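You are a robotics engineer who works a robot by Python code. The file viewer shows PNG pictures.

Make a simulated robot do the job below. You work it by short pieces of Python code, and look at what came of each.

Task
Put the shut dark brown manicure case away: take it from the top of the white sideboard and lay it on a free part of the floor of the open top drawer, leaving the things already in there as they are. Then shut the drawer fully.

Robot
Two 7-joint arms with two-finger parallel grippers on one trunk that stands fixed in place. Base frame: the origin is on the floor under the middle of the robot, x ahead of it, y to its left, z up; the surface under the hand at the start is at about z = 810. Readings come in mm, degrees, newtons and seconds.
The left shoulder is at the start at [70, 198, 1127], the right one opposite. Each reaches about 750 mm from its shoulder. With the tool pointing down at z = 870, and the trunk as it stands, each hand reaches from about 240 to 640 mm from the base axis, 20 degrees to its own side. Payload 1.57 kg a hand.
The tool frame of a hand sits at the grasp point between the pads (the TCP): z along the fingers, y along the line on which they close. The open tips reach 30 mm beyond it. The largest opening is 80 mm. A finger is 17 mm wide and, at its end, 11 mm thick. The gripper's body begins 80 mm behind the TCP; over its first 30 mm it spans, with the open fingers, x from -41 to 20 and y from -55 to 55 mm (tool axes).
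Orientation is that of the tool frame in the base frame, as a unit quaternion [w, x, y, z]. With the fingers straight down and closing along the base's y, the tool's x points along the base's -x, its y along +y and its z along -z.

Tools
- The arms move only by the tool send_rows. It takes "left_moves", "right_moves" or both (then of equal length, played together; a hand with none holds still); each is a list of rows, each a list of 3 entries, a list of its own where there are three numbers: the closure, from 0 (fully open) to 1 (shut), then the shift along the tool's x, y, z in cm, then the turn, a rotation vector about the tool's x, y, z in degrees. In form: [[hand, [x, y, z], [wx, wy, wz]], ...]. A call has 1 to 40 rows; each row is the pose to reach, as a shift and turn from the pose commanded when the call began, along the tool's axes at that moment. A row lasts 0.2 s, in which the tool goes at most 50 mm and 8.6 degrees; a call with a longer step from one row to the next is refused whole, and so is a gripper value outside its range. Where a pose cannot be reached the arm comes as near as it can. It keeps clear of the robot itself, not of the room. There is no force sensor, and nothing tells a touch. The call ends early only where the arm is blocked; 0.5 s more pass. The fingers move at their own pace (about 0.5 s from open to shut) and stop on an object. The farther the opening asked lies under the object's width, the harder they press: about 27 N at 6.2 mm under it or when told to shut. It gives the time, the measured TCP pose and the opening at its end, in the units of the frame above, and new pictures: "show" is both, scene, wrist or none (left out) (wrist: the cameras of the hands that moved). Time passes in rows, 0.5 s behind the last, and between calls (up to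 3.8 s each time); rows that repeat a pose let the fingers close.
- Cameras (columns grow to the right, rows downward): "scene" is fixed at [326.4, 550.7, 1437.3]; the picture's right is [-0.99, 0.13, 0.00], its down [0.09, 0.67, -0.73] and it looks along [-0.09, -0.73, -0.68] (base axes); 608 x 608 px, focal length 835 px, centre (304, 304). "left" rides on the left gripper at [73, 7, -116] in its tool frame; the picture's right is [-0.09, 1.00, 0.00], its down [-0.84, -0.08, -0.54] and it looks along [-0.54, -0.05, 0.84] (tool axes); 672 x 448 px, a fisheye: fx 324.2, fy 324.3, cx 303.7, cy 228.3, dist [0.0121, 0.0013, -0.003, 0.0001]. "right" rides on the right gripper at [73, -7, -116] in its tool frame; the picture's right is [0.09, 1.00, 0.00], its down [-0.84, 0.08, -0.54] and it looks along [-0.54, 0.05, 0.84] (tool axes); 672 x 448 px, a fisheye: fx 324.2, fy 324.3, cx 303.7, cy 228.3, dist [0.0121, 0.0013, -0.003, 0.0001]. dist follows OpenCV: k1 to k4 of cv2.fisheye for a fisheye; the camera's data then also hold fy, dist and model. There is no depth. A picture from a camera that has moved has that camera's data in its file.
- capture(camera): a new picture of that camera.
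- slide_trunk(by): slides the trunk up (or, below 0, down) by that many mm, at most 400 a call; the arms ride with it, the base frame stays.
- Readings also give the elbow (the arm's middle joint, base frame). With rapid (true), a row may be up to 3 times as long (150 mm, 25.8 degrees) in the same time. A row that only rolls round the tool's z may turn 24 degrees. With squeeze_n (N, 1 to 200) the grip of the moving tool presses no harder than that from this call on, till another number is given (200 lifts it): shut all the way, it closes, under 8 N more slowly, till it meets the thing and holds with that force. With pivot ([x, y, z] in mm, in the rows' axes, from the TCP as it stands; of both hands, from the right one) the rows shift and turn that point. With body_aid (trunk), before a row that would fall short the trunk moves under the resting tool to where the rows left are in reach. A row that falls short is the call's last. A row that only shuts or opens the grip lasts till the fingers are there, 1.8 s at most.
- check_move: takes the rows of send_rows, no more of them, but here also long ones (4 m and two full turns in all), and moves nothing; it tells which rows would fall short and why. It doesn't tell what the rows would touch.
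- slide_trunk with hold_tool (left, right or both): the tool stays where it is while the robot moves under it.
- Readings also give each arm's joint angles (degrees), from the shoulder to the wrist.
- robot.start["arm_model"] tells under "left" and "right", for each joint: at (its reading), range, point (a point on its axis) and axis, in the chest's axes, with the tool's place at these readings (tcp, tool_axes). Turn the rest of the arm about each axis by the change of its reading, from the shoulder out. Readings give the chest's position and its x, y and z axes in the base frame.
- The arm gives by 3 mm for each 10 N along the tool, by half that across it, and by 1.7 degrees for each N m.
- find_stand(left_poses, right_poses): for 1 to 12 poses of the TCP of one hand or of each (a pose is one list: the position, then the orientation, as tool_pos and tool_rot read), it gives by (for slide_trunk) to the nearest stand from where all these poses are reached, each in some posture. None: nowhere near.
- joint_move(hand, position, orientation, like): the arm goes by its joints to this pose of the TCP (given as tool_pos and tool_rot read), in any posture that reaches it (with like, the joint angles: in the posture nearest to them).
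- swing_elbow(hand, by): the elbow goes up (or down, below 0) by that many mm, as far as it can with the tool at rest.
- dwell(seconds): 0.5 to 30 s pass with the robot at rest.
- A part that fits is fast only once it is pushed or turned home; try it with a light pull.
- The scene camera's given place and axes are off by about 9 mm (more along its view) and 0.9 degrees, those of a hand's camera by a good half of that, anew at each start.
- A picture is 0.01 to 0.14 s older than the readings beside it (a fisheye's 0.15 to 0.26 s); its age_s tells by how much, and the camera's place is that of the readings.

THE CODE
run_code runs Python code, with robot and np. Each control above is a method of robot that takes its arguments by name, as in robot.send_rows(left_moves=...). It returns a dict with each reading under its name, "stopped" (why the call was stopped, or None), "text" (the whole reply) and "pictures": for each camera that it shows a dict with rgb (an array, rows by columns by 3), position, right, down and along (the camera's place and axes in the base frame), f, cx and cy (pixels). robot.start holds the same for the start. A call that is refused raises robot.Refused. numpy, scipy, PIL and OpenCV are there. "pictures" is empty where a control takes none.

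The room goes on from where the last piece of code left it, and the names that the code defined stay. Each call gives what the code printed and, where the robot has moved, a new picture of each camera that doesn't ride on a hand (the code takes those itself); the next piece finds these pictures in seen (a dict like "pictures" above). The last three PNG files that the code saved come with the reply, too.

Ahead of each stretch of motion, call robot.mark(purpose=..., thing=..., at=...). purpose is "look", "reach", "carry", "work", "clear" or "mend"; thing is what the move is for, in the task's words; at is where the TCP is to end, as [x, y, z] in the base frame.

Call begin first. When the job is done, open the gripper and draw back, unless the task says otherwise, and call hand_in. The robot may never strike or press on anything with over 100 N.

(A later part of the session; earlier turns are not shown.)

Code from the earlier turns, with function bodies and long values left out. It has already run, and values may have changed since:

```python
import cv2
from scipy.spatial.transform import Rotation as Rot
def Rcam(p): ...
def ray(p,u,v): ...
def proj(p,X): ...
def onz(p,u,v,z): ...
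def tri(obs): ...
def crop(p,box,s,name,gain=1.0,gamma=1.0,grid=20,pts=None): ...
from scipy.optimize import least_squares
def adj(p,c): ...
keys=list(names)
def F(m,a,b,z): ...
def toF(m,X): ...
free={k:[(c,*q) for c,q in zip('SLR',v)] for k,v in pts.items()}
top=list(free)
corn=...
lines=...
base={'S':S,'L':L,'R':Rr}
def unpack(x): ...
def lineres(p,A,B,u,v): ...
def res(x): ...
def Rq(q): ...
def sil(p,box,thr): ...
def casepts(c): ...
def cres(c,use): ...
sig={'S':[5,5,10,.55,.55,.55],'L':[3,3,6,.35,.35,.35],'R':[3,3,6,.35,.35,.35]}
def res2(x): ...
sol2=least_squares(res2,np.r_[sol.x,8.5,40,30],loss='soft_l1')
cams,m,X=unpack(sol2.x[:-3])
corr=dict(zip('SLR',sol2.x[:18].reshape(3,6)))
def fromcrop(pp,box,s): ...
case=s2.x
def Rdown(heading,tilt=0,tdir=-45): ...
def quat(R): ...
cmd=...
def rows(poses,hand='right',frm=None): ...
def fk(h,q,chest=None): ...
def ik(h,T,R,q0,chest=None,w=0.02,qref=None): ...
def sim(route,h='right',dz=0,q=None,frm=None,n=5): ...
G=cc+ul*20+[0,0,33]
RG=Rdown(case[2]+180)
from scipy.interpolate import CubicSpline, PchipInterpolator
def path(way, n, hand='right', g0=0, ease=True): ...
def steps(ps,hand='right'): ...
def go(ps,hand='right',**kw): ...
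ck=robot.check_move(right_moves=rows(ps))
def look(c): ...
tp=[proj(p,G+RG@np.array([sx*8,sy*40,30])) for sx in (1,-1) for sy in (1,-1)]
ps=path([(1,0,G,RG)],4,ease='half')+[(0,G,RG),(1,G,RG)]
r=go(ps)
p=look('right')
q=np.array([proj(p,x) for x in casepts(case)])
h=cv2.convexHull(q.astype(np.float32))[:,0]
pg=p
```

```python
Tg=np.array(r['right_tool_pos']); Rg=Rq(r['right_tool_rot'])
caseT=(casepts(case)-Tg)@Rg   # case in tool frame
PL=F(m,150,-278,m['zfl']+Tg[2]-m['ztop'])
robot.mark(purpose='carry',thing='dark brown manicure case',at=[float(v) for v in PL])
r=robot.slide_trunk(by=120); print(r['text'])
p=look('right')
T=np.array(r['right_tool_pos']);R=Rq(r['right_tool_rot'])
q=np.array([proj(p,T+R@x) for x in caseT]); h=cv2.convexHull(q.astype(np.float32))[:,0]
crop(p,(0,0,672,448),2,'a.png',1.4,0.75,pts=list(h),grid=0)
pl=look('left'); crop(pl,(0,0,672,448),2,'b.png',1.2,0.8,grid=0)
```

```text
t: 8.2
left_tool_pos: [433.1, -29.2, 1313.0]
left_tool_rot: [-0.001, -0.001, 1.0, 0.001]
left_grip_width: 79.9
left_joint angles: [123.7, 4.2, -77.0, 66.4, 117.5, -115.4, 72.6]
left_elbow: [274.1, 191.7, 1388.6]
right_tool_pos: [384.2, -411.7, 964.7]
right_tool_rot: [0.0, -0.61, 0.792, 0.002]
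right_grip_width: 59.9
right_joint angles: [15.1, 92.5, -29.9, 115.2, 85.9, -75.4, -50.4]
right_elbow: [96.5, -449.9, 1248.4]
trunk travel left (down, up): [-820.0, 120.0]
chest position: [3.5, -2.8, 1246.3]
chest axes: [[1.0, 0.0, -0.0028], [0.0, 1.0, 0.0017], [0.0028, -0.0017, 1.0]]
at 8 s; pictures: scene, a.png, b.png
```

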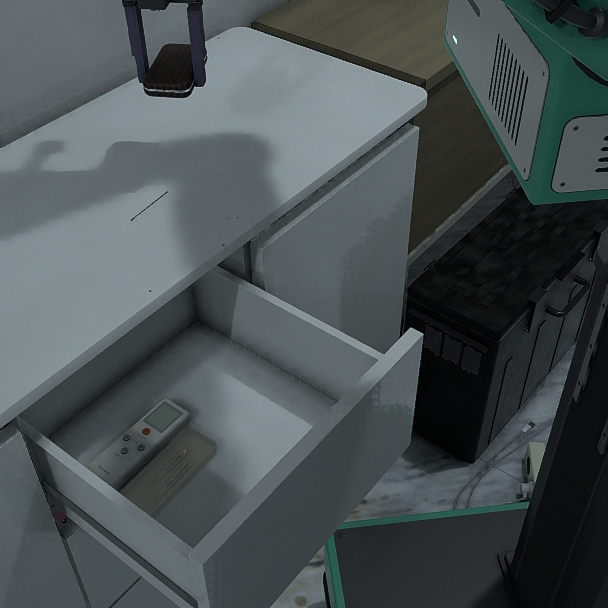

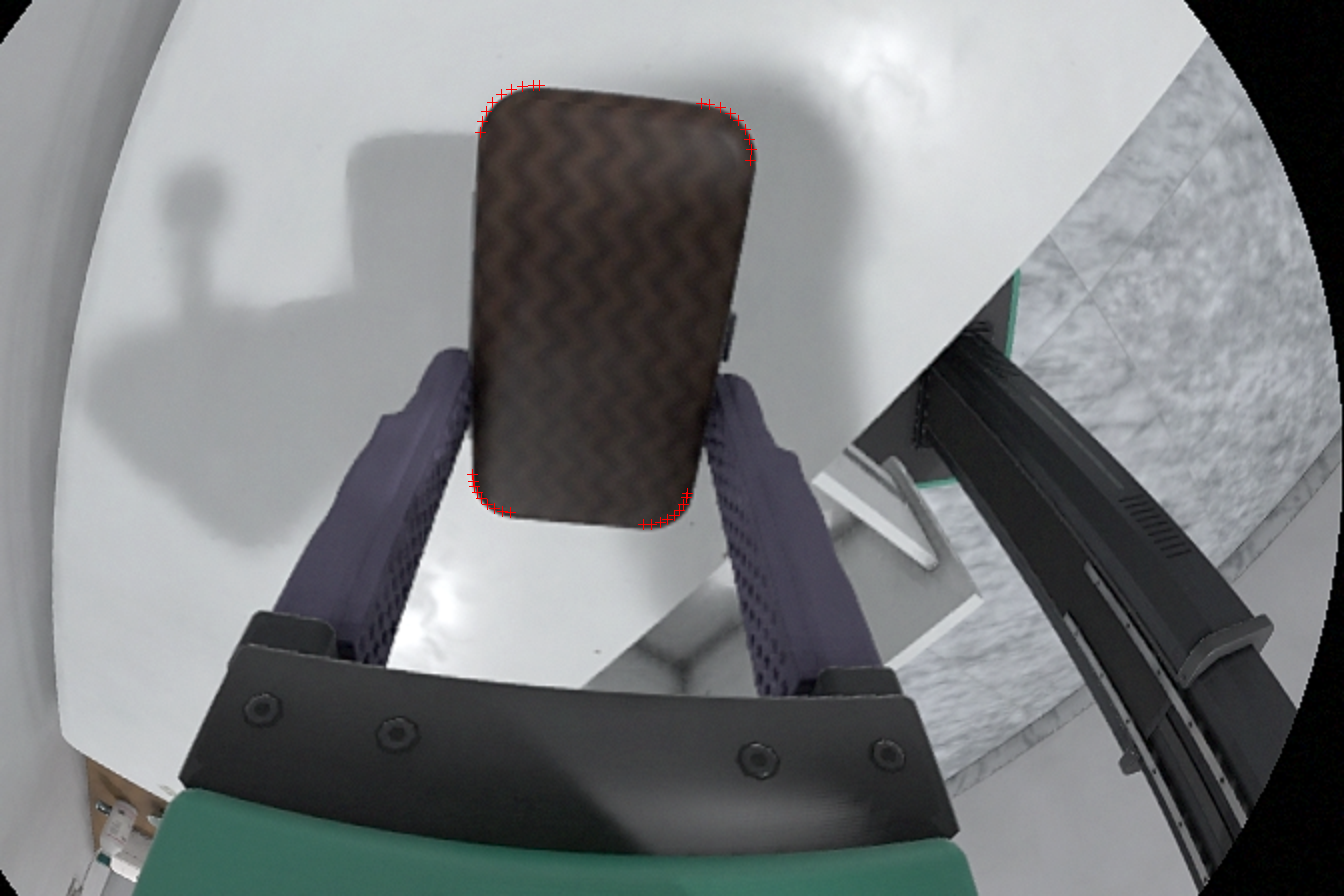

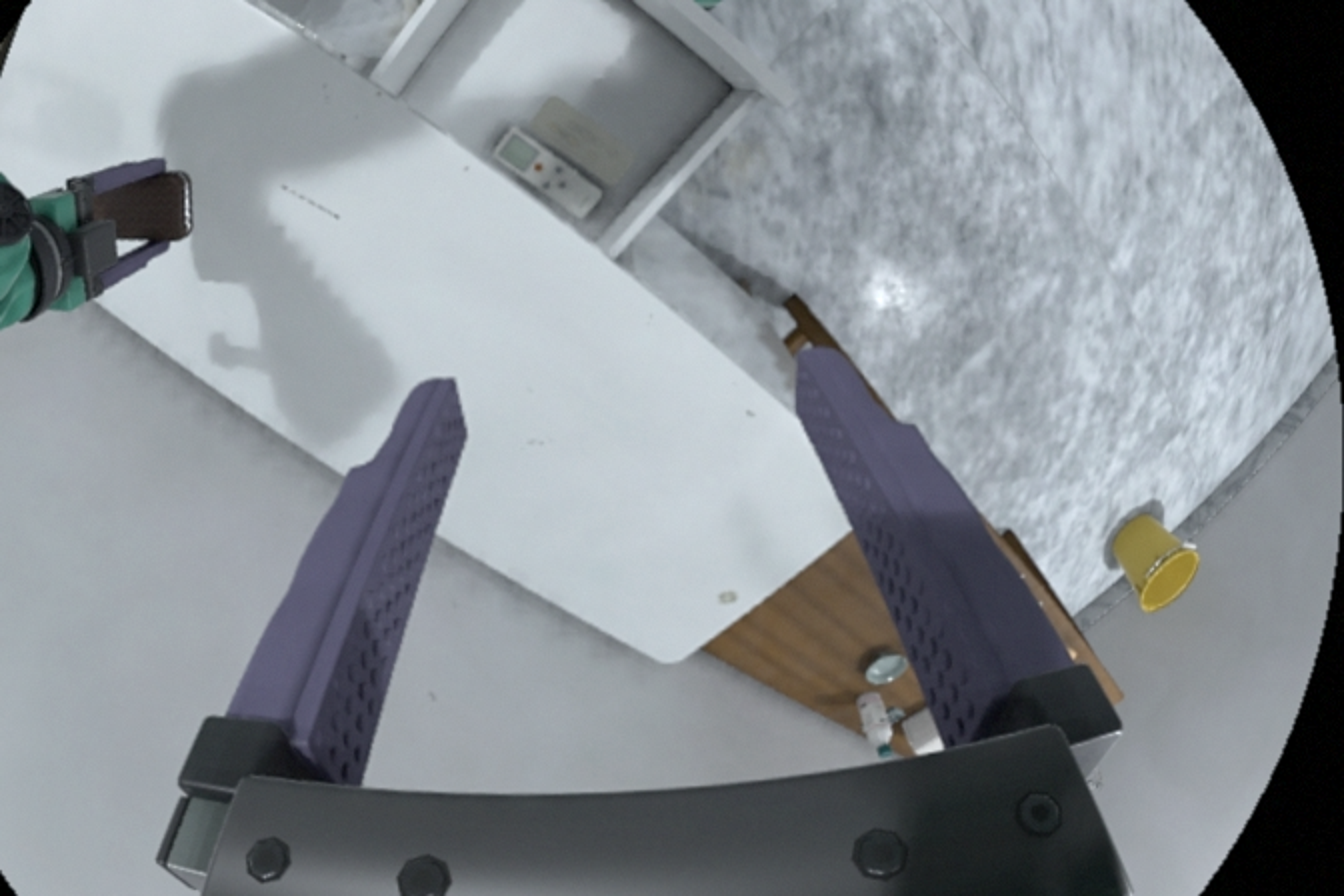

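```python
cmd['right']=(cmd['right'][0]+[0,0,120],cmd['right'][1])
RP=Rdown(225)
print(toF(m,cmd['right'][0]))
ps=path([(0.42,1,F(m,100,-385,918),Rdown(237)),(0.63,1,F(m,143,-295,860),Rdown(227)),(0.82,1,F(m,150,-278,770),RP),(1,1,PL+[0,0,45],RP)],19,g0=1,ease='half')
for g,T,R in ps: print(toF(m,T))
print(steps(ps).max(0)); ck=robot.check_move(right_moves=rows(ps)); print(ck['text'])
assert ck['text']=='every row is in reach' and steps(ps)[:,1].max()<8.5
r=go(ps)
p=look('right')
T=np.array(r['right_tool_pos']);R=Rq(r['right_tool_rot'])
q=np.array([proj(p,T+R@x) for x in caseT]); h=cv2.convexHull(q.astype(np.float32))[:,0]
mp=[proj(p,F(m,m['aiR'],b,z)) for b in np.linspace(m['bback'],m['bfi'],12) for z in (m['zfl'],m['zside'])]+[proj(p,F(m,a,b,m['zfl'])) for a in np.linspace(m['aiR'],m['aiL'],12) for b in (m['bback'],m['bfi'])]+[proj(p,X[k]) for k in ('ob','b1','b2','b3')]
crop(p,(0,0,672,448),2,'a.png',1.8,0.75,pts=list(h)+mp,grid=0)
pl=look('left'); crop(pl,(150,0,450,200),4,'b.png',1.2,0.8,grid=0)
```

```text
[ -20.5 -561.5  963.2]
[ -10.4 -549.1  962.8]
[   1.5 -533.9  961.6]
[  15.  -515.9  959. ]
[  29.7 -495.4  954.8]
[  45.4 -472.5  948.9]
[  61.7 -447.6  941.1]
[  78.3 -421.2  931.8]
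[  94.8 -393.7  921.4]
[ 111.8 -363.3  909. ]
[ 128.3 -328.5  891.4]
[ 140.3 -301.4  870.1]
[ 145.1 -289.9  845.8]
[ 148.1 -282.7  816.1]
[ 149.7 -278.6  785.9]
[ 150.  -278.   759.5]
[ 150. -278.  736.]
[ 150.  -278.   715.3]
[ 150.  -278.   697.6]
[ 150.  -278.   683.2]
[42.4  3.8]
every row is in reach
t: 13.0
left_tool_pos: [434.0, -27.0, 1314.1]
left_tool_rot: [0.0, -0.001, 1.0, 0.001]
left_grip_width: 79.9
left_joint angles: [123.8, 4.0, -77.0, 66.1, 117.5, -115.5, 72.6]
left_elbow: [276.4, 190.5, 1392.7]
right_tool_pos: [301.5, -89.8, 685.4]
right_tool_rot: [0.001, -0.385, 0.923, 0.0]
right_grip_width: 59.9
right_joint angles: [12.1, 28.5, -71.3, 91.5, 21.5, -69.3, 19.3]
right_elbow: [125.8, -293.5, 1018.6]
right joints allow a turn about the tool's z of: [190.0, -240.0]
trunk travel left (down, up): [-820.0, 120.0]
chest position: [3.0, -0.8, 1246.2]
chest axes: [[1.0, 0.0, -0.0023], [0.0, 1.0, 0.0005], [0.0023, -0.0005, 1.0]]
err [-1.1  0.7  2.2] [ 0.  -0.1  0.3]
at 13 s; pictures: scene, a.png, b.png
```

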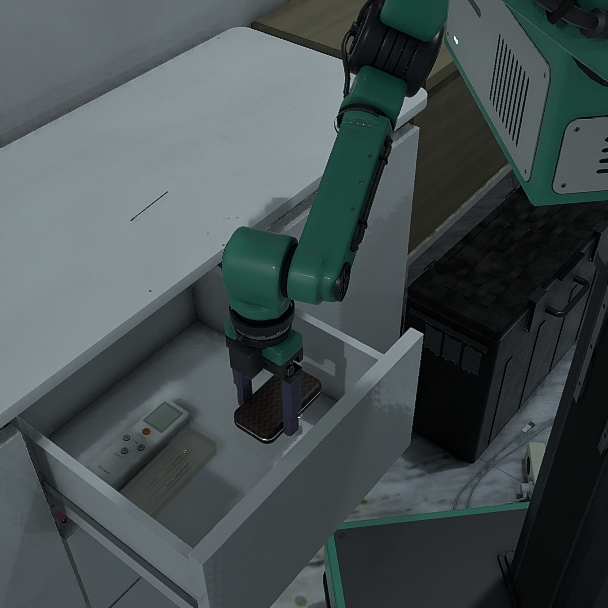

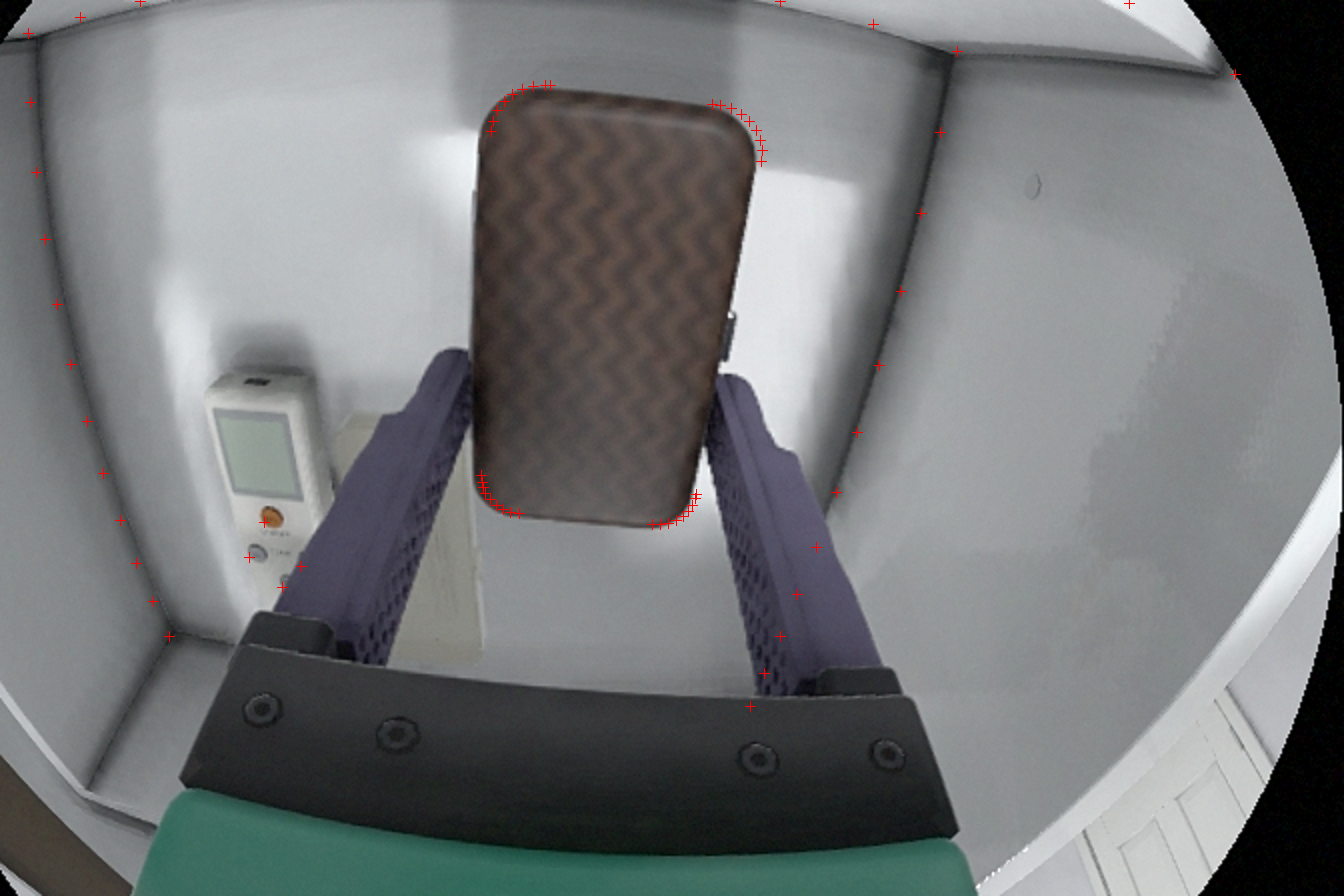

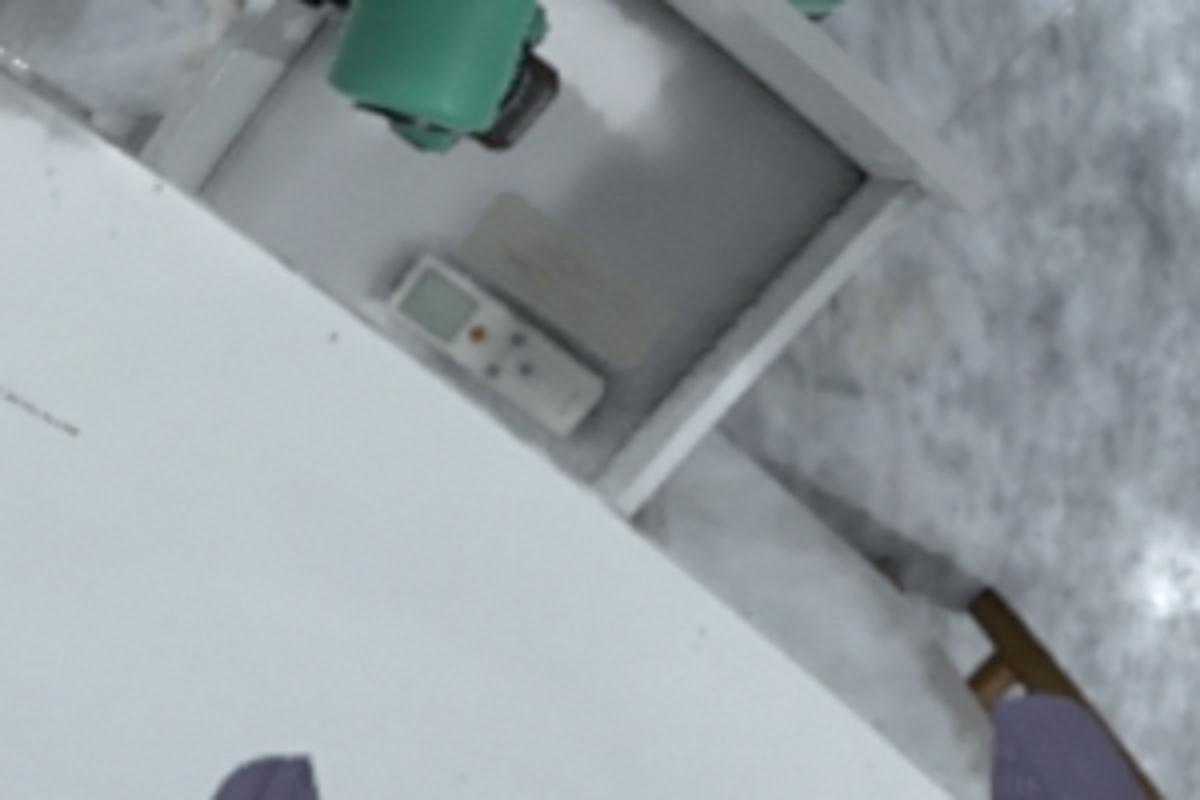

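```python
p2raw=robot.capture(camera='right')['pictures']['right']
def res3(x):
    r=list(res2(x[:-6])); cams,m,X=unpack(x[:-9]); n=x[-6:]
    p=adj(adj(p2raw,x[12:18]),n); r+=list(n/[1,1,1,.2,.2,.2])
    for key,uv in ((('aiR','bfi','zfl'),(476.2,27.8)),(('aiR','bback','zfl'),(18.8,17.3)),(('aiL','bback','zfl'),(85.7,315.7)),(('aiR','bfi','zside'),(609,37.5)),(('aiL','bback','zside'),(45,395.5))):
        r+=list((proj(p,F(m,*[m[k] for k in key]))-uv)/1.2)
    for k,uv in (('ob',(135.4,258)),('b1',(128.5,276))): r+=list((proj(p,X[k])-uv)/0.7)
    for key,ob in (((None,'bfi','zfl'),[(457,125),(423.5,230)]),((None,'bback','zfl'),[(23,100),(45,215)])):
        A=F(m,*[m[k] if k else 0 for k in key]);B=F(m,*[m[k] if k else 100 for k in key])
        for u,v in ob: r.append(lineres(p,A,B,u,v))
    return np.array(r)
sol3=least_squares(res3,np.r_[sol2.x,np.zeros(6)],loss='soft_l1')
c3,m3,X3=unpack(sol3.x[:-9]); print({k:round(float(v),1) for k,v in m3.items()}); print(sol3.x[:18],sol3.x[-6:]); print(res3(sol3.x)[-24:])
print(p2raw['position'],T+R@np.array([73,-7,-116]))
```

```text
Traceback (most recent call last):
  File "code17", line 4, in res3
    r=list(res2(x[:-6])); cams,m,X=unpack(x[:-9]); n=x[-6:]
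           ~~~~^^^^^^^^
  File "code7", line 6, in res2
    r=list(res(x[:-3])); cams,m,X=unpack(x[:-3]); hw,hy,zt=x[-3:]
           ~~~^^^^^^^^
  File "code5", line 53, in res
    cams,m,X=unpack(x); r=[]
             ~~~~~~^^^
  File "code5", line 47, in unpack
    X=dict(zip(fk,x[18+len(keys):].reshape(-1,3)))
           ~~~^^^^^^^^^^^^^^^^^^^^^^^^^^^^^^^^^^^
TypeError: 'function' object is not iterable
at 13 s; pictures: none, as the robot has not moved
```

```python
def unpack(x):
    cams={c:adj(base[c],x[6*i:6*i+6]) for i,c in enumerate('SLR')}
    m=dict(zip(keys,x[18:18+len(keys)]))
    X=dict(zip(list(free),x[18+len(keys):].reshape(-1,3)))
    return cams,m,X
armfk=fk
import types
def res(x):
    cams,m,X=unpack(x); r=[]
    for i,c in enumerate('SLR'): r+=list(x[6*i:6*i+6]/sig[c])
    for k in free:
        for c,u,v in free[k]: r+=list((proj(cams[c],X[k])-[u,v])/0.5)
    for k in top: r.append((X[k][2]-m['ztop'])/0.3)
    for key,ob in corn:
        for c,u,v in ob: r+=list((proj(cams[c],F(m,*[m[k] for k in key]))-[u,v])/1.0)
    for key,ob in lines:
        A=F(m,*[m[k] if k else 0 for k in key]);B=F(m,*[m[k] if k else 100 for k in key])
        for c,u,v in ob: r.append(lineres(cams[c],A,B,u,v)/1.0)
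    r+=[(m['tside']-12),(m['zunder']-795),(m['ztop']-810)/5]
    return np.array(r)
sol3=least_squares(res3,np.r_[sol2.x,np.zeros(6)],loss='soft_l1')
c3,m3,X3=unpack(sol3.x[:-9]); print({k:round(float(v),1) for k,v in m3.items()}); print(sol3.x[:18],sol3.x[-6:]); print(res3(sol3.x)[-24:])
print(p2raw['position'],T+R@np.array([73,-7,-116]))
```

```text
{'yaw': 45.0, 'ztop': 808.2, 'bedge': -398.5, 'bfo': -154.8, 'bfi': -172.2, 'aL': 379.9, 'aR': 13.9, 'zft': 764.0, 'zfb': 562.4, 'aiL': 353.8, 'aiR': 39.4, 'zfl': 600.8, 'bback': -505.2, 'zside': 713.7, 'tside': 12.0, 'bdoor': -400.4, 'zunder': 795.0}
[-3.5  4.8  0.1 -0.1 -0.5  0.1 -4.4 -2.7  9.3  0.1  0.2  0.1  4.1  2.
 -6.9  0.5  0.3 -0.7] [-0.1  0.2 -0.6  0.  -0.   0. ]
[-0.1  0.2 -0.6  0.  -0.2  0.2  0.8 -0.7 -0.5 -0.1  0.7  0.3  0.2  0.3
 -1.7  0.3 -0.1  0.2 -0.3  0.1 -1.5 -0.1  0.5  3. ]
[ 255.4 -147.2  801.1] [ 254.9 -146.7  801.3]
at 13 s; pictures: none, as the robot has not moved
```

```python
PL2=np.array([PL[0],PL[1],633.8])
T0=cmd['right'][0]
ps=[(1,T0+(PL2-T0)*s,RP) for s in (0.22,0.5,0.74,0.89,0.96,1.0)]
r=go(ps)
p=look('right')
crop(p,(0,0,672,448),2,'a.png',1.8,0.75,grid=0)
crop(robot.capture(camera='scene')['pictures']['scene'],(190,330,360,500),6,'b.png',1.8,0.75,grid=0)
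def redge(p):
    g=p['rgb'].astype(float).mean(2); return g[38:52,305].round(),g[256:270,295].round()
print(redge(p),redge(p2raw),sep='\n')
```

```text
t: 14.5
left_tool_pos: [433.9, -27.0, 1314.2]
left_tool_rot: [0.0, -0.001, 1.0, 0.001]
left_grip_width: 79.9
left_joint angles: [123.8, 4.0, -77.0, 66.1, 117.5, -115.5, 72.6]
left_elbow: [276.4, 190.5, 1392.7]
right_tool_pos: [303.3, -90.4, 633.9]
right_tool_rot: [0.001, -0.385, 0.923, 0.0]
right_grip_width: 59.9
right_joint angles: [13.0, 21.4, -73.2, 74.6, 21.4, -59.6, 17.0]
right_elbow: [132.5, -264.2, 1012.1]
right joints allow a turn about the tool's z of: [190.0, -230.0]
trunk travel left (down, up): [-820.0, 120.0]
chest position: [3.0, -0.8, 1246.2]
chest axes: [[1.0, 0.0, -0.0022], [0.0, 1.0, 0.0005], [0.0022, -0.0005, 1.0]]
err [0.7 0.1 0.1] [ 0.  -0.1  0.3]
(array([30., 28., 29., 27., 28., 21., 19., 19., 26., 21., 14., 10., 11.,
       11.]), array([36., 34., 33., 30., 21., 36., 62., 93., 89., 90., 90., 88., 89.,
       91.]))
(array([62., 62., 62., 61., 62., 60., 60., 62., 48., 33., 26., 23., 25.,
       25.]), array([44., 47., 46., 40., 30., 40., 55., 76., 71., 72., 74., 74., 73.,
       72.]))
at 15 s; pictures: scene, a.png, b.png
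```

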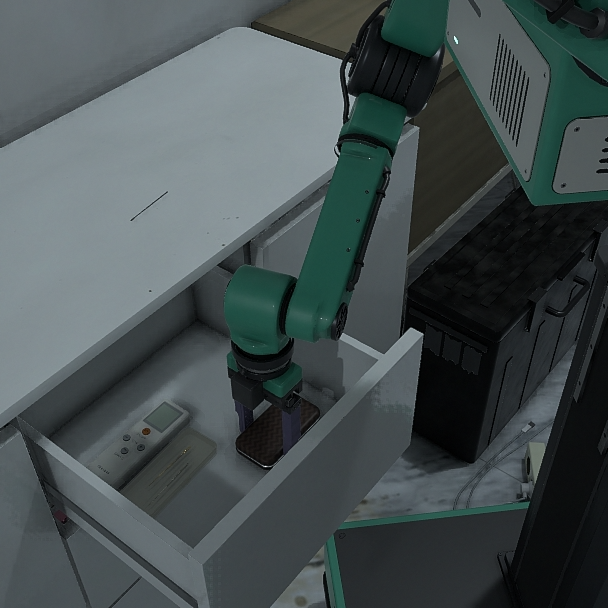

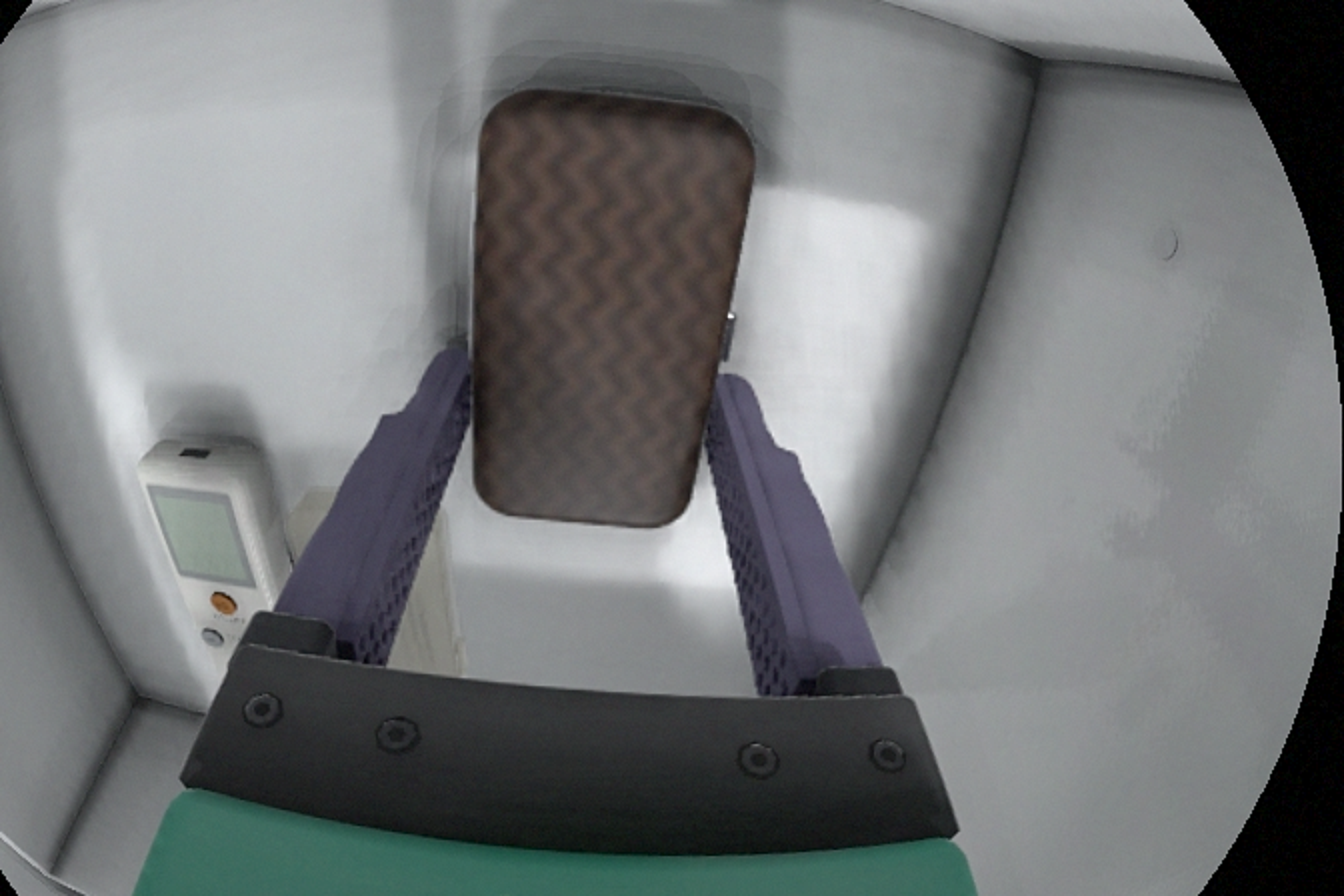

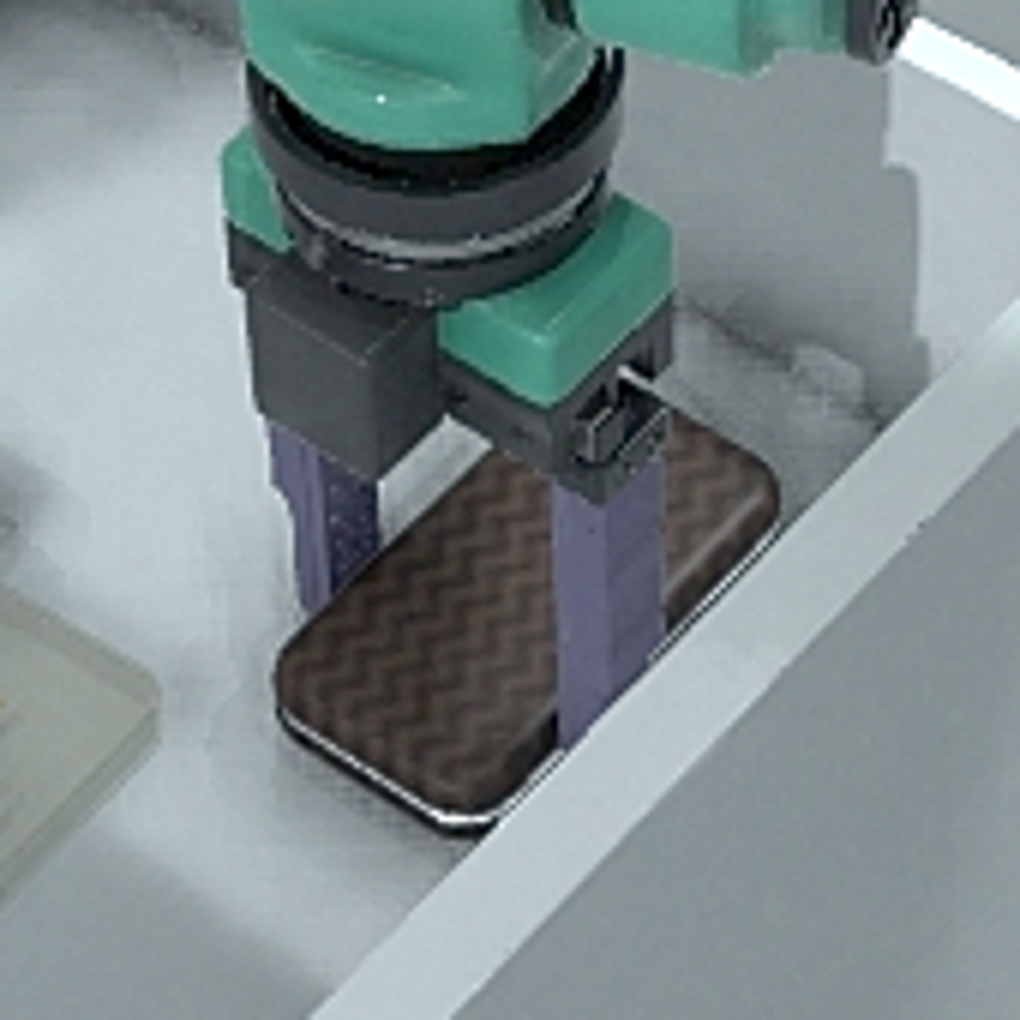

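```python
r3=robot.capture(camera='right'); p3raw=r3['pictures']['right']
crop(p3raw,(480,0,640,110),8,'a.png',1.8,0.75,grid=10)
crop(p3raw,(0,200,170,448),5,'b.png',1.6,0.8,grid=10)
crop(p2raw,(10,170,180,418),5,'c.png',1.6,0.8,grid=10)
print(p3raw['position'])
```

```text
[ 255.5 -147.1  750.4]
at 15 s; pictures: a.png, b.png, c.png
```

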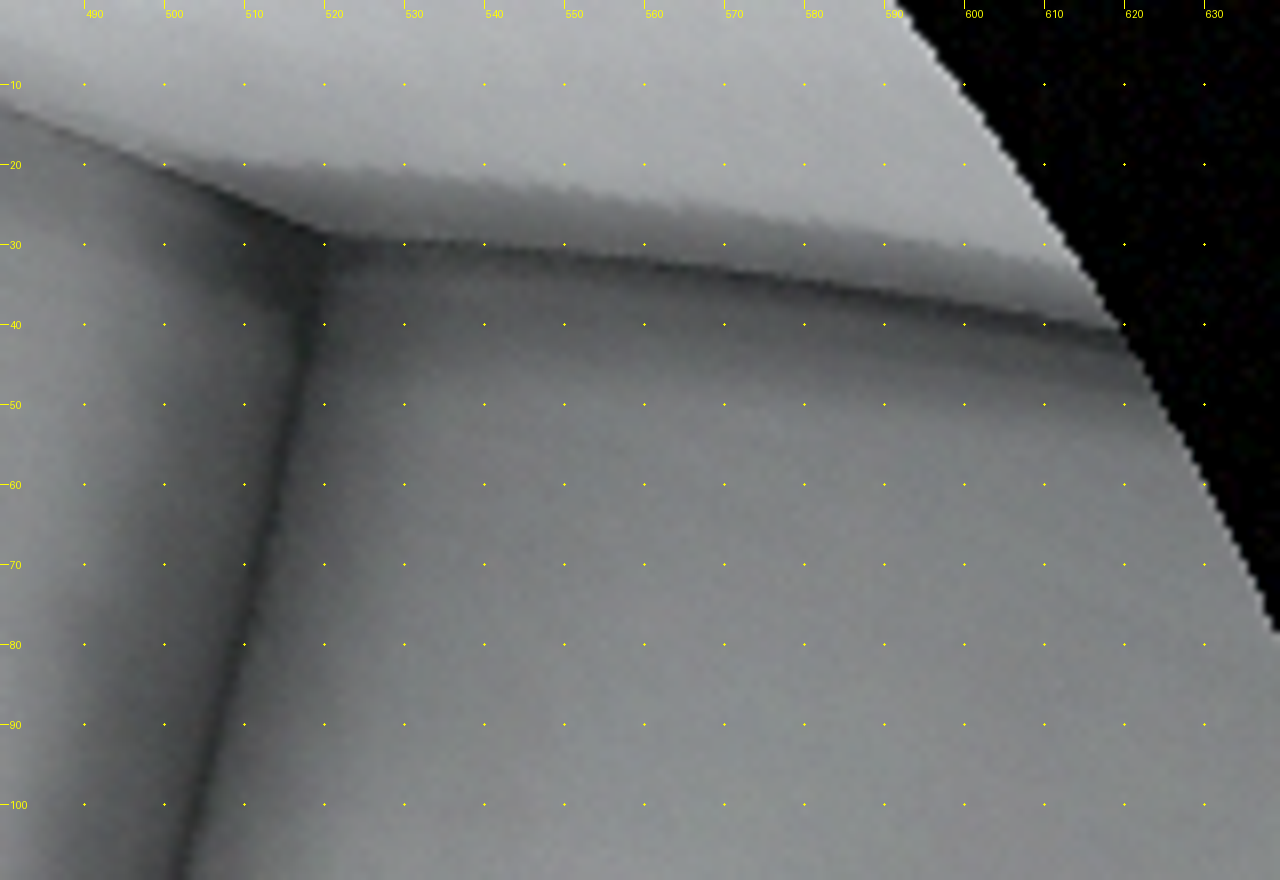

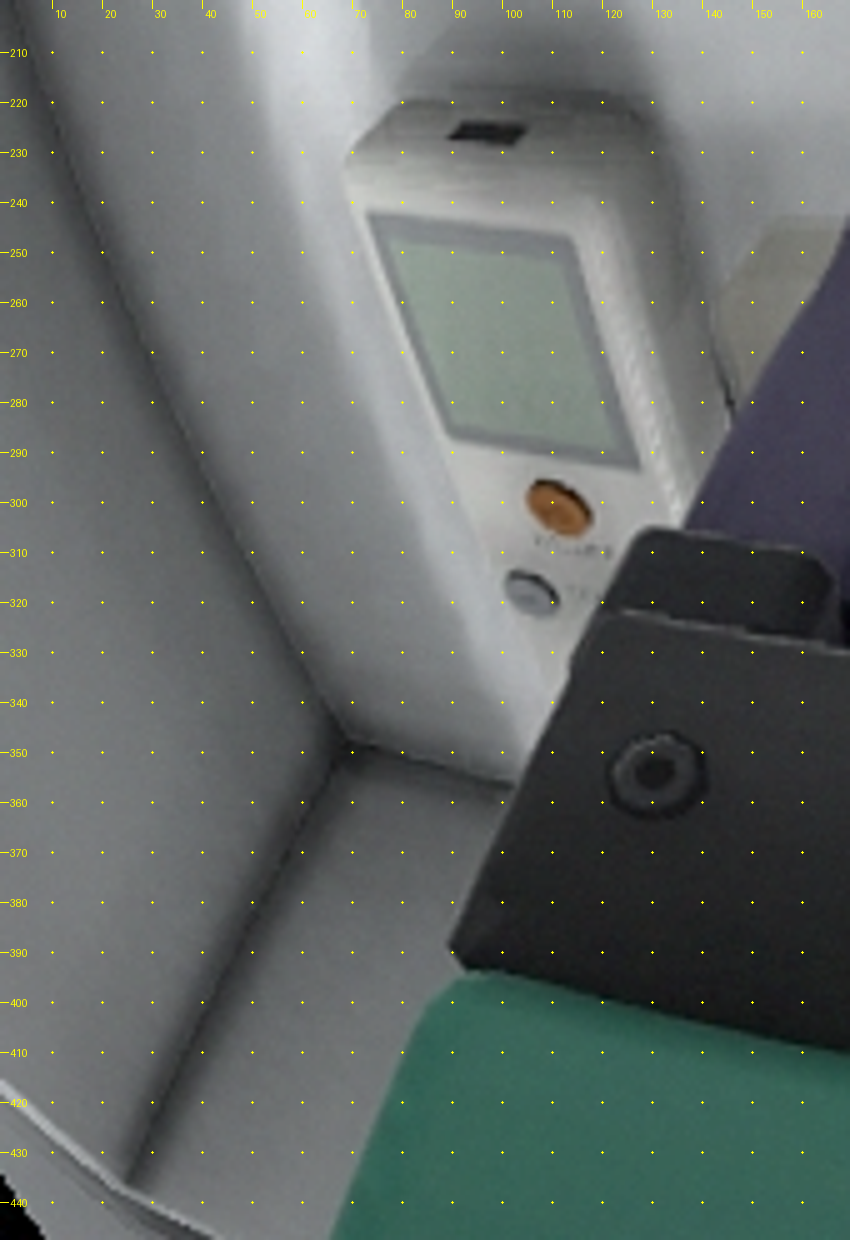

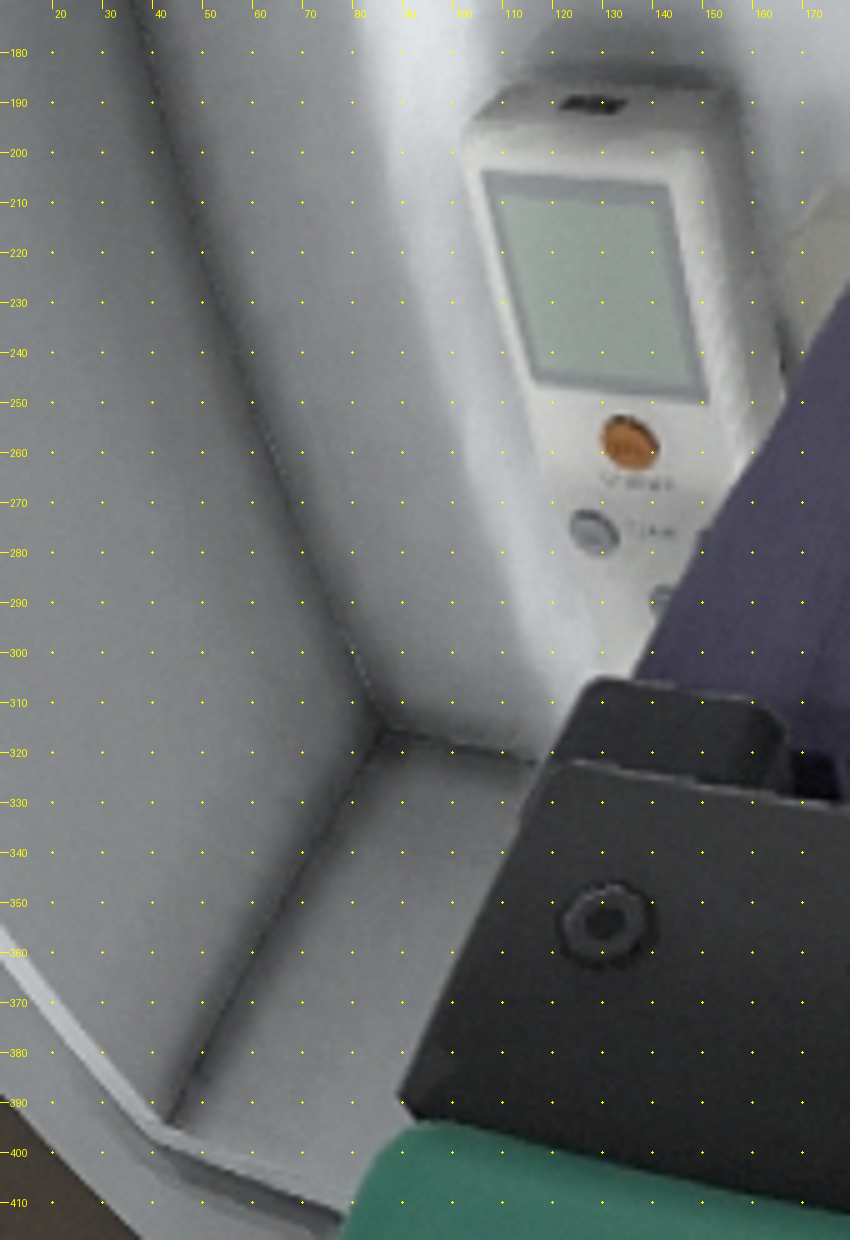

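```python
# undo the earlier correction of the grasp picture
cR=corr['R']; Mg=Rcam(pg)@Rot.from_rotvec(np.radians(cR[3:])).as_matrix().T
pgraw=dict(pg); pgraw['right'],pgraw['down'],pgraw['along']=Mg.T; pgraw['position']=pg['position']-Mg@cR[:3]
print(pgraw['position'])
def res4(x):
    r=list(res3(x[:-12])); cams,m,X=unpack(x[:-21]); n=x[-12:-6]; n2=x[-6:]
    p=adj(adj(p3raw,x[12:18]),n); r+=list(n/[.6,.6,.6,.15,.15,.15])+list(n2/[.6,.6,.6,.15,.15,.15])
    for key,uv in ((('aiR','bfi','zfl'),(520,28.8)),(('aiL','bback','zfl'),(68.6,347.3)),(('aiL','bback','zside'),(25,436.5))):
        r+=list((proj(p,F(m,*[m[k] for k in key]))-uv)/0.8)
    for k,uv in (('ob',(111.2,301)),('b1',(105.7,318))): r+=list((proj(p,X[k])-uv)/0.5)
    for key,ob in (((None,'bfi','zfl'),[(510.5,78),(503,102)]),((None,'bback','zfl'),[(10,222),(39,289)]),(('aiR',None,'zfl'),[(480,12.7)])):
        A=F(m,*[m[k] if k else 0 for k in key]);B=F(m,*[m[k] if k else 100 for k in key])
        for u,v in ob: r.append(lineres(p,A,B,u,v))
    p=adj(adj(pgraw,x[12:18]),n2)
    for k,uv in (('scrA',(278,276.5)),('scrB',(236.8,333.8)),('sp2',(None,None))):
        if uv[0]: r+=list((proj(p,X[k])-uv)/0.7)
    return np.array(r)
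sol4=least_squares(res4,np.r_[sol3.x,np.zeros(12)],loss='soft_l1')
c4,m4,X4=unpack(sol4.x[:-21]); print({k:round(float(v),1) for k,v in m4.items()}); print(sol4.x[:18],sol4.x[-18:]); print(res4(sol4.x)[-31:])
pa=adj(adj(p3raw,sol4.x[12:18]),sol4.x[-12:-6]); pb=adj(adj(pgraw,sol4.x[12:18]),sol4.x[-6:])
print('camera over floor now',pa['position'][2]-m4['zfl'],'over top at grasp',pb['position'][2]-m4['ztop'])
J=sol4.jac; C=np.linalg.inv(J.T@J); i=18+keys.index('zfl'); j=18+keys.index('ztop'); print('sd',np.sqrt(C[i,i]+C[j,j]-2*C[i,j]))
# shift of the case in the hand picture
for nm,box in (('far',(60,120,260,350)),('near',(200,250,250,330))):
    y0,y1,x0,x1=box
    def hp(p):
        g=np.log(p['rgb'][y0:y1,x0:x1].astype(np.float32).mean(2)+3); return cv2.GaussianBlur(g,(0,0),1)-cv2.GaussianBlur(g,(0,0),5)
    for nm2,pp in (('grasp',pg),('hang',p2raw)):
        W=np.eye(2,3,dtype=np.float32)
        try: c,W=cv2.findTransformECC(hp(pp),hp(p3raw),W,cv2.MOTION_TRANSLATION); print(nm,nm2,round(c,2),np.round(W[:,2],2).tolist())
        except Exception as e: print(e)
```

```text
[ 370.7 -484.5  960.1]
{'yaw': 45.0, 'ztop': 808.5, 'bedge': -398.4, 'bfo': -154.3, 'bfi': -171.7, 'aL': 380.2, 'aR': 13.5, 'zft': 764.1, 'zfb': 561.7, 'aiL': 354.2, 'aiR': 38.8, 'zfl': 599.6, 'bback': -506.1, 'zside': 713.5, 'tside': 12.0, 'bdoor': -400.4, 'zunder': 795.0}
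[-2.3  4.3 -2.4 -0.1 -0.5  0.1 -4.7 -2.7  8.2  0.1  0.3  0.1  4.3  1.9
 -8.3  0.4  0.2 -0.7] [-0.1  0.1  0.6  0.   0.   0.  -0.   0.1 -0.8 -0.  -0.1  0.   0.2 -0.5
  0.   0.1  0.   0. ]
[-0.   0.2 -1.3 -0.2 -0.5  0.1  0.3 -0.9  0.1  0.7  0.2  0.   0.4  0.
  0.7  0.1 -0.1  0.2 -0.3 -0.2 -0.1 -0.1 -0.6  0.7 -0.3 -1.2 -0.1  0.4
 -0.9 -0.2  0.2]
camera over floor now 159.54484855446685 over top at grasp 159.23230066572114
sd 1.206282551808184
far grasp 0.89 [0.09000000357627869, 0.41999998688697815]
far hang 0.77 [-0.03999999910593033, 0.9300000071525574]
near grasp 0.85 [0.0, -0.3499999940395355]
near hang 0.96 [-0.0, -0.0]
at 15 s; pictures: none, as the robot has not moved
```

```python
m=m4; cams=c4; X=X4; corr=dict(zip('SLR',sol4.x[:18].reshape(3,6)))
for tilt,a in ((25,196),(20,196),(25,220)):
    RT=Rdown(225,tilt)
    route=[(0,F(m,150,-278,720),RP),(0,F(m,155,-268,790),RP),(1,F(m,175,-200,822),Rdown(225,8)),(1,F(m,a-5,-130,815),Rdown(225,16)),(1,F(m,a,-110,785),RT),(1,F(m,a,-118,757),RT),(1,F(m,a,-250,757),RT),(1,F(m,a,-384,757),RT),(0,F(m,a,-310,830),RT)]
    print(tilt,a,robot.check_move(right_moves=rows(route))['text'])
RT=Rdown(225,25);a=196
route=[(0,F(m,150,-278,720),RP),(0,F(m,155,-268,790),RP),(1,F(m,175,-200,822),Rdown(225,8)),(1,F(m,a-5,-130,815),Rdown(225,16)),(1,F(m,a,-110,785),RT),(1,F(m,a,-118,757),RT),(1,F(m,a,-250,757),RT),(1,F(m,a,-384,757),RT),(0,F(m,a,-310,830),RT)]
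sim(route,dz=120,q=r['right_joint angles'])
```

```text
25 196 every row is in reach
20 196 every row is in reach
25 220 every row is in reach
[302.7 -90.5 720. ] q [ 12.   31.3 -69.3  99.9  22.8 -75.4  20. ] err 0.0 elbow [ 127.  -305.8 1026.7] wrist [302.7 -90.4 930. ]
[299.1 -79.8 790. ] q [ 12.8  34.4 -66.8 115.6  24.8 -88.3  23.2] err 0.0 elbow [ 129.4 -318.1 1033.8] wrist [ 299.1  -79.8 1000. ]
[265.2 -17.6 822. ] q [  13.3   22.1  -77.5  116.6   11.2 -102.    34.1] err 0.0 elbow [ 131.6 -267.  1012.8] wrist [ 244.5    3.1 1030. ]
[227.   43.2 815. ] q [  12.9    7.1  -89.2  103.3    1.4 -107.4   43.2] err 0.0 elbow [ 126.4 -201.6 1001.6] wrist [ 186.1   84.1 1016.9]
[216.4  60.9 785. ] q [  12.7   -1.2  -96.4   86.9   -3.4 -106.    49. ] err 0.0 elbow [ 121.6 -165.2 1002.8] wrist [153.6 123.6 975.3]
[222.   55.2 757. ] q [  13.    -1.   -97.    81.4   -2.8 -100.3   49.9] err 0.0 elbow [ 122.7 -166.3 1002.9] wrist [159.3 118.  947.3]
[315.4 -38.1 757. ] q [ 20.3  16.6 -88.1  92.8   1.9 -93.6  39.8] err 0.0 elbow [ 156.6 -243.1 1014.9] wrist [252.7  24.7 947.3]
[ 410.1 -132.9  757. ] q [ 27.5  28.3 -80.4  90.5  10.6 -81.5  28.3] err 0.0 elbow [ 181.7 -292.6 1042.2] wrist [347.4 -70.1 947.3]
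[357.8 -80.5 830. ] q [  25.5   26.5  -80.8  109.4    8.5 -101.6   32.5] err 0.0 elbow [ 175.7 -284.9 1035.7] wrist [ 295.1  -17.8 1020.3]
at 15 s; pictures: scene
```

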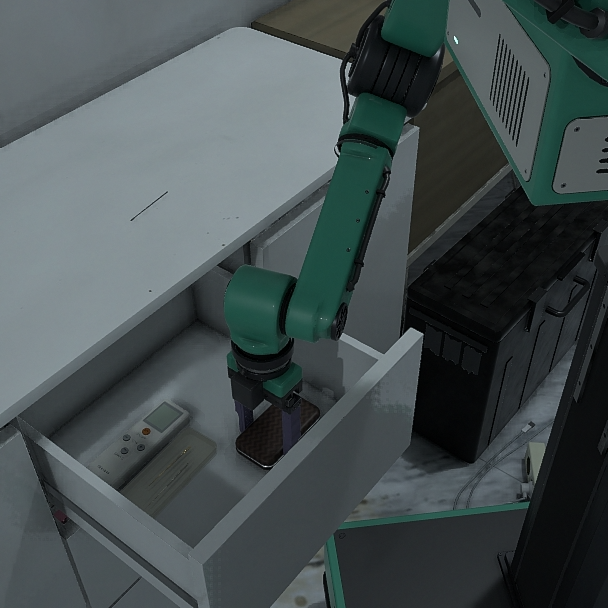

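```python
UP=F(m,153,-272,775)
robot.mark(purpose='clear',thing='dark brown manicure case',at=[float(v) for v in UP])
T0=cmd['right'][0]
ps=[(0,T0,RP)]+path([(0.5,0,T0+[0,0,70],RP),(1,0,UP,RP)],6,ease='half')
print(steps(ps).max(0))
r=go(ps)
p=look('right')
crop(p,(0,0,672,448),2,'a.png',1.8,0.75,grid=0)
sc=look('scene'); crop(sc,(60,330,400,570),4,'b.png',1.8,0.75,grid=0,pts=[proj(sc,X[k]) for k in ('ob','b1','b2','b3')])
```

```text
[29.6  0. ]
t: 16.8
left_tool_pos: [433.8, -26.9, 1314.2]
left_tool_rot: [0.0, -0.001, 1.0, 0.001]
left_grip_width: 79.9
left_joint angles: [123.6, 4.2, -77.1, 66.6, 117.5, -115.2, 72.7]
left_elbow: [279.9, 188.6, 1395.4]
right_tool_pos: [303.1, -86.3, 773.5]
right_tool_rot: [0.002, -0.382, 0.924, 0.0]
right_grip_width: 79.9
right_joint angles: [12.6, 34.8, -67.4, 112.7, 24.4, -84.8, 22.6]
right_elbow: [126.2, -318.7, 1034.5]
right joints allow a turn about the tool's z of: [190.0, -240.0]
trunk travel left (down, up): [-820.0, 120.0]
chest position: [1.9, -0.9, 1247.4]
chest axes: [[1.0, 0.0, -0.0021], [0.0, 1.0, 0.0005], [0.0021, -0.0005, 1.0]]
err [ 2.6 -2.2 -1.5] [ 0.1 -0.2 -0.1]
at 17 s; pictures: scene, a.png, b.png
```

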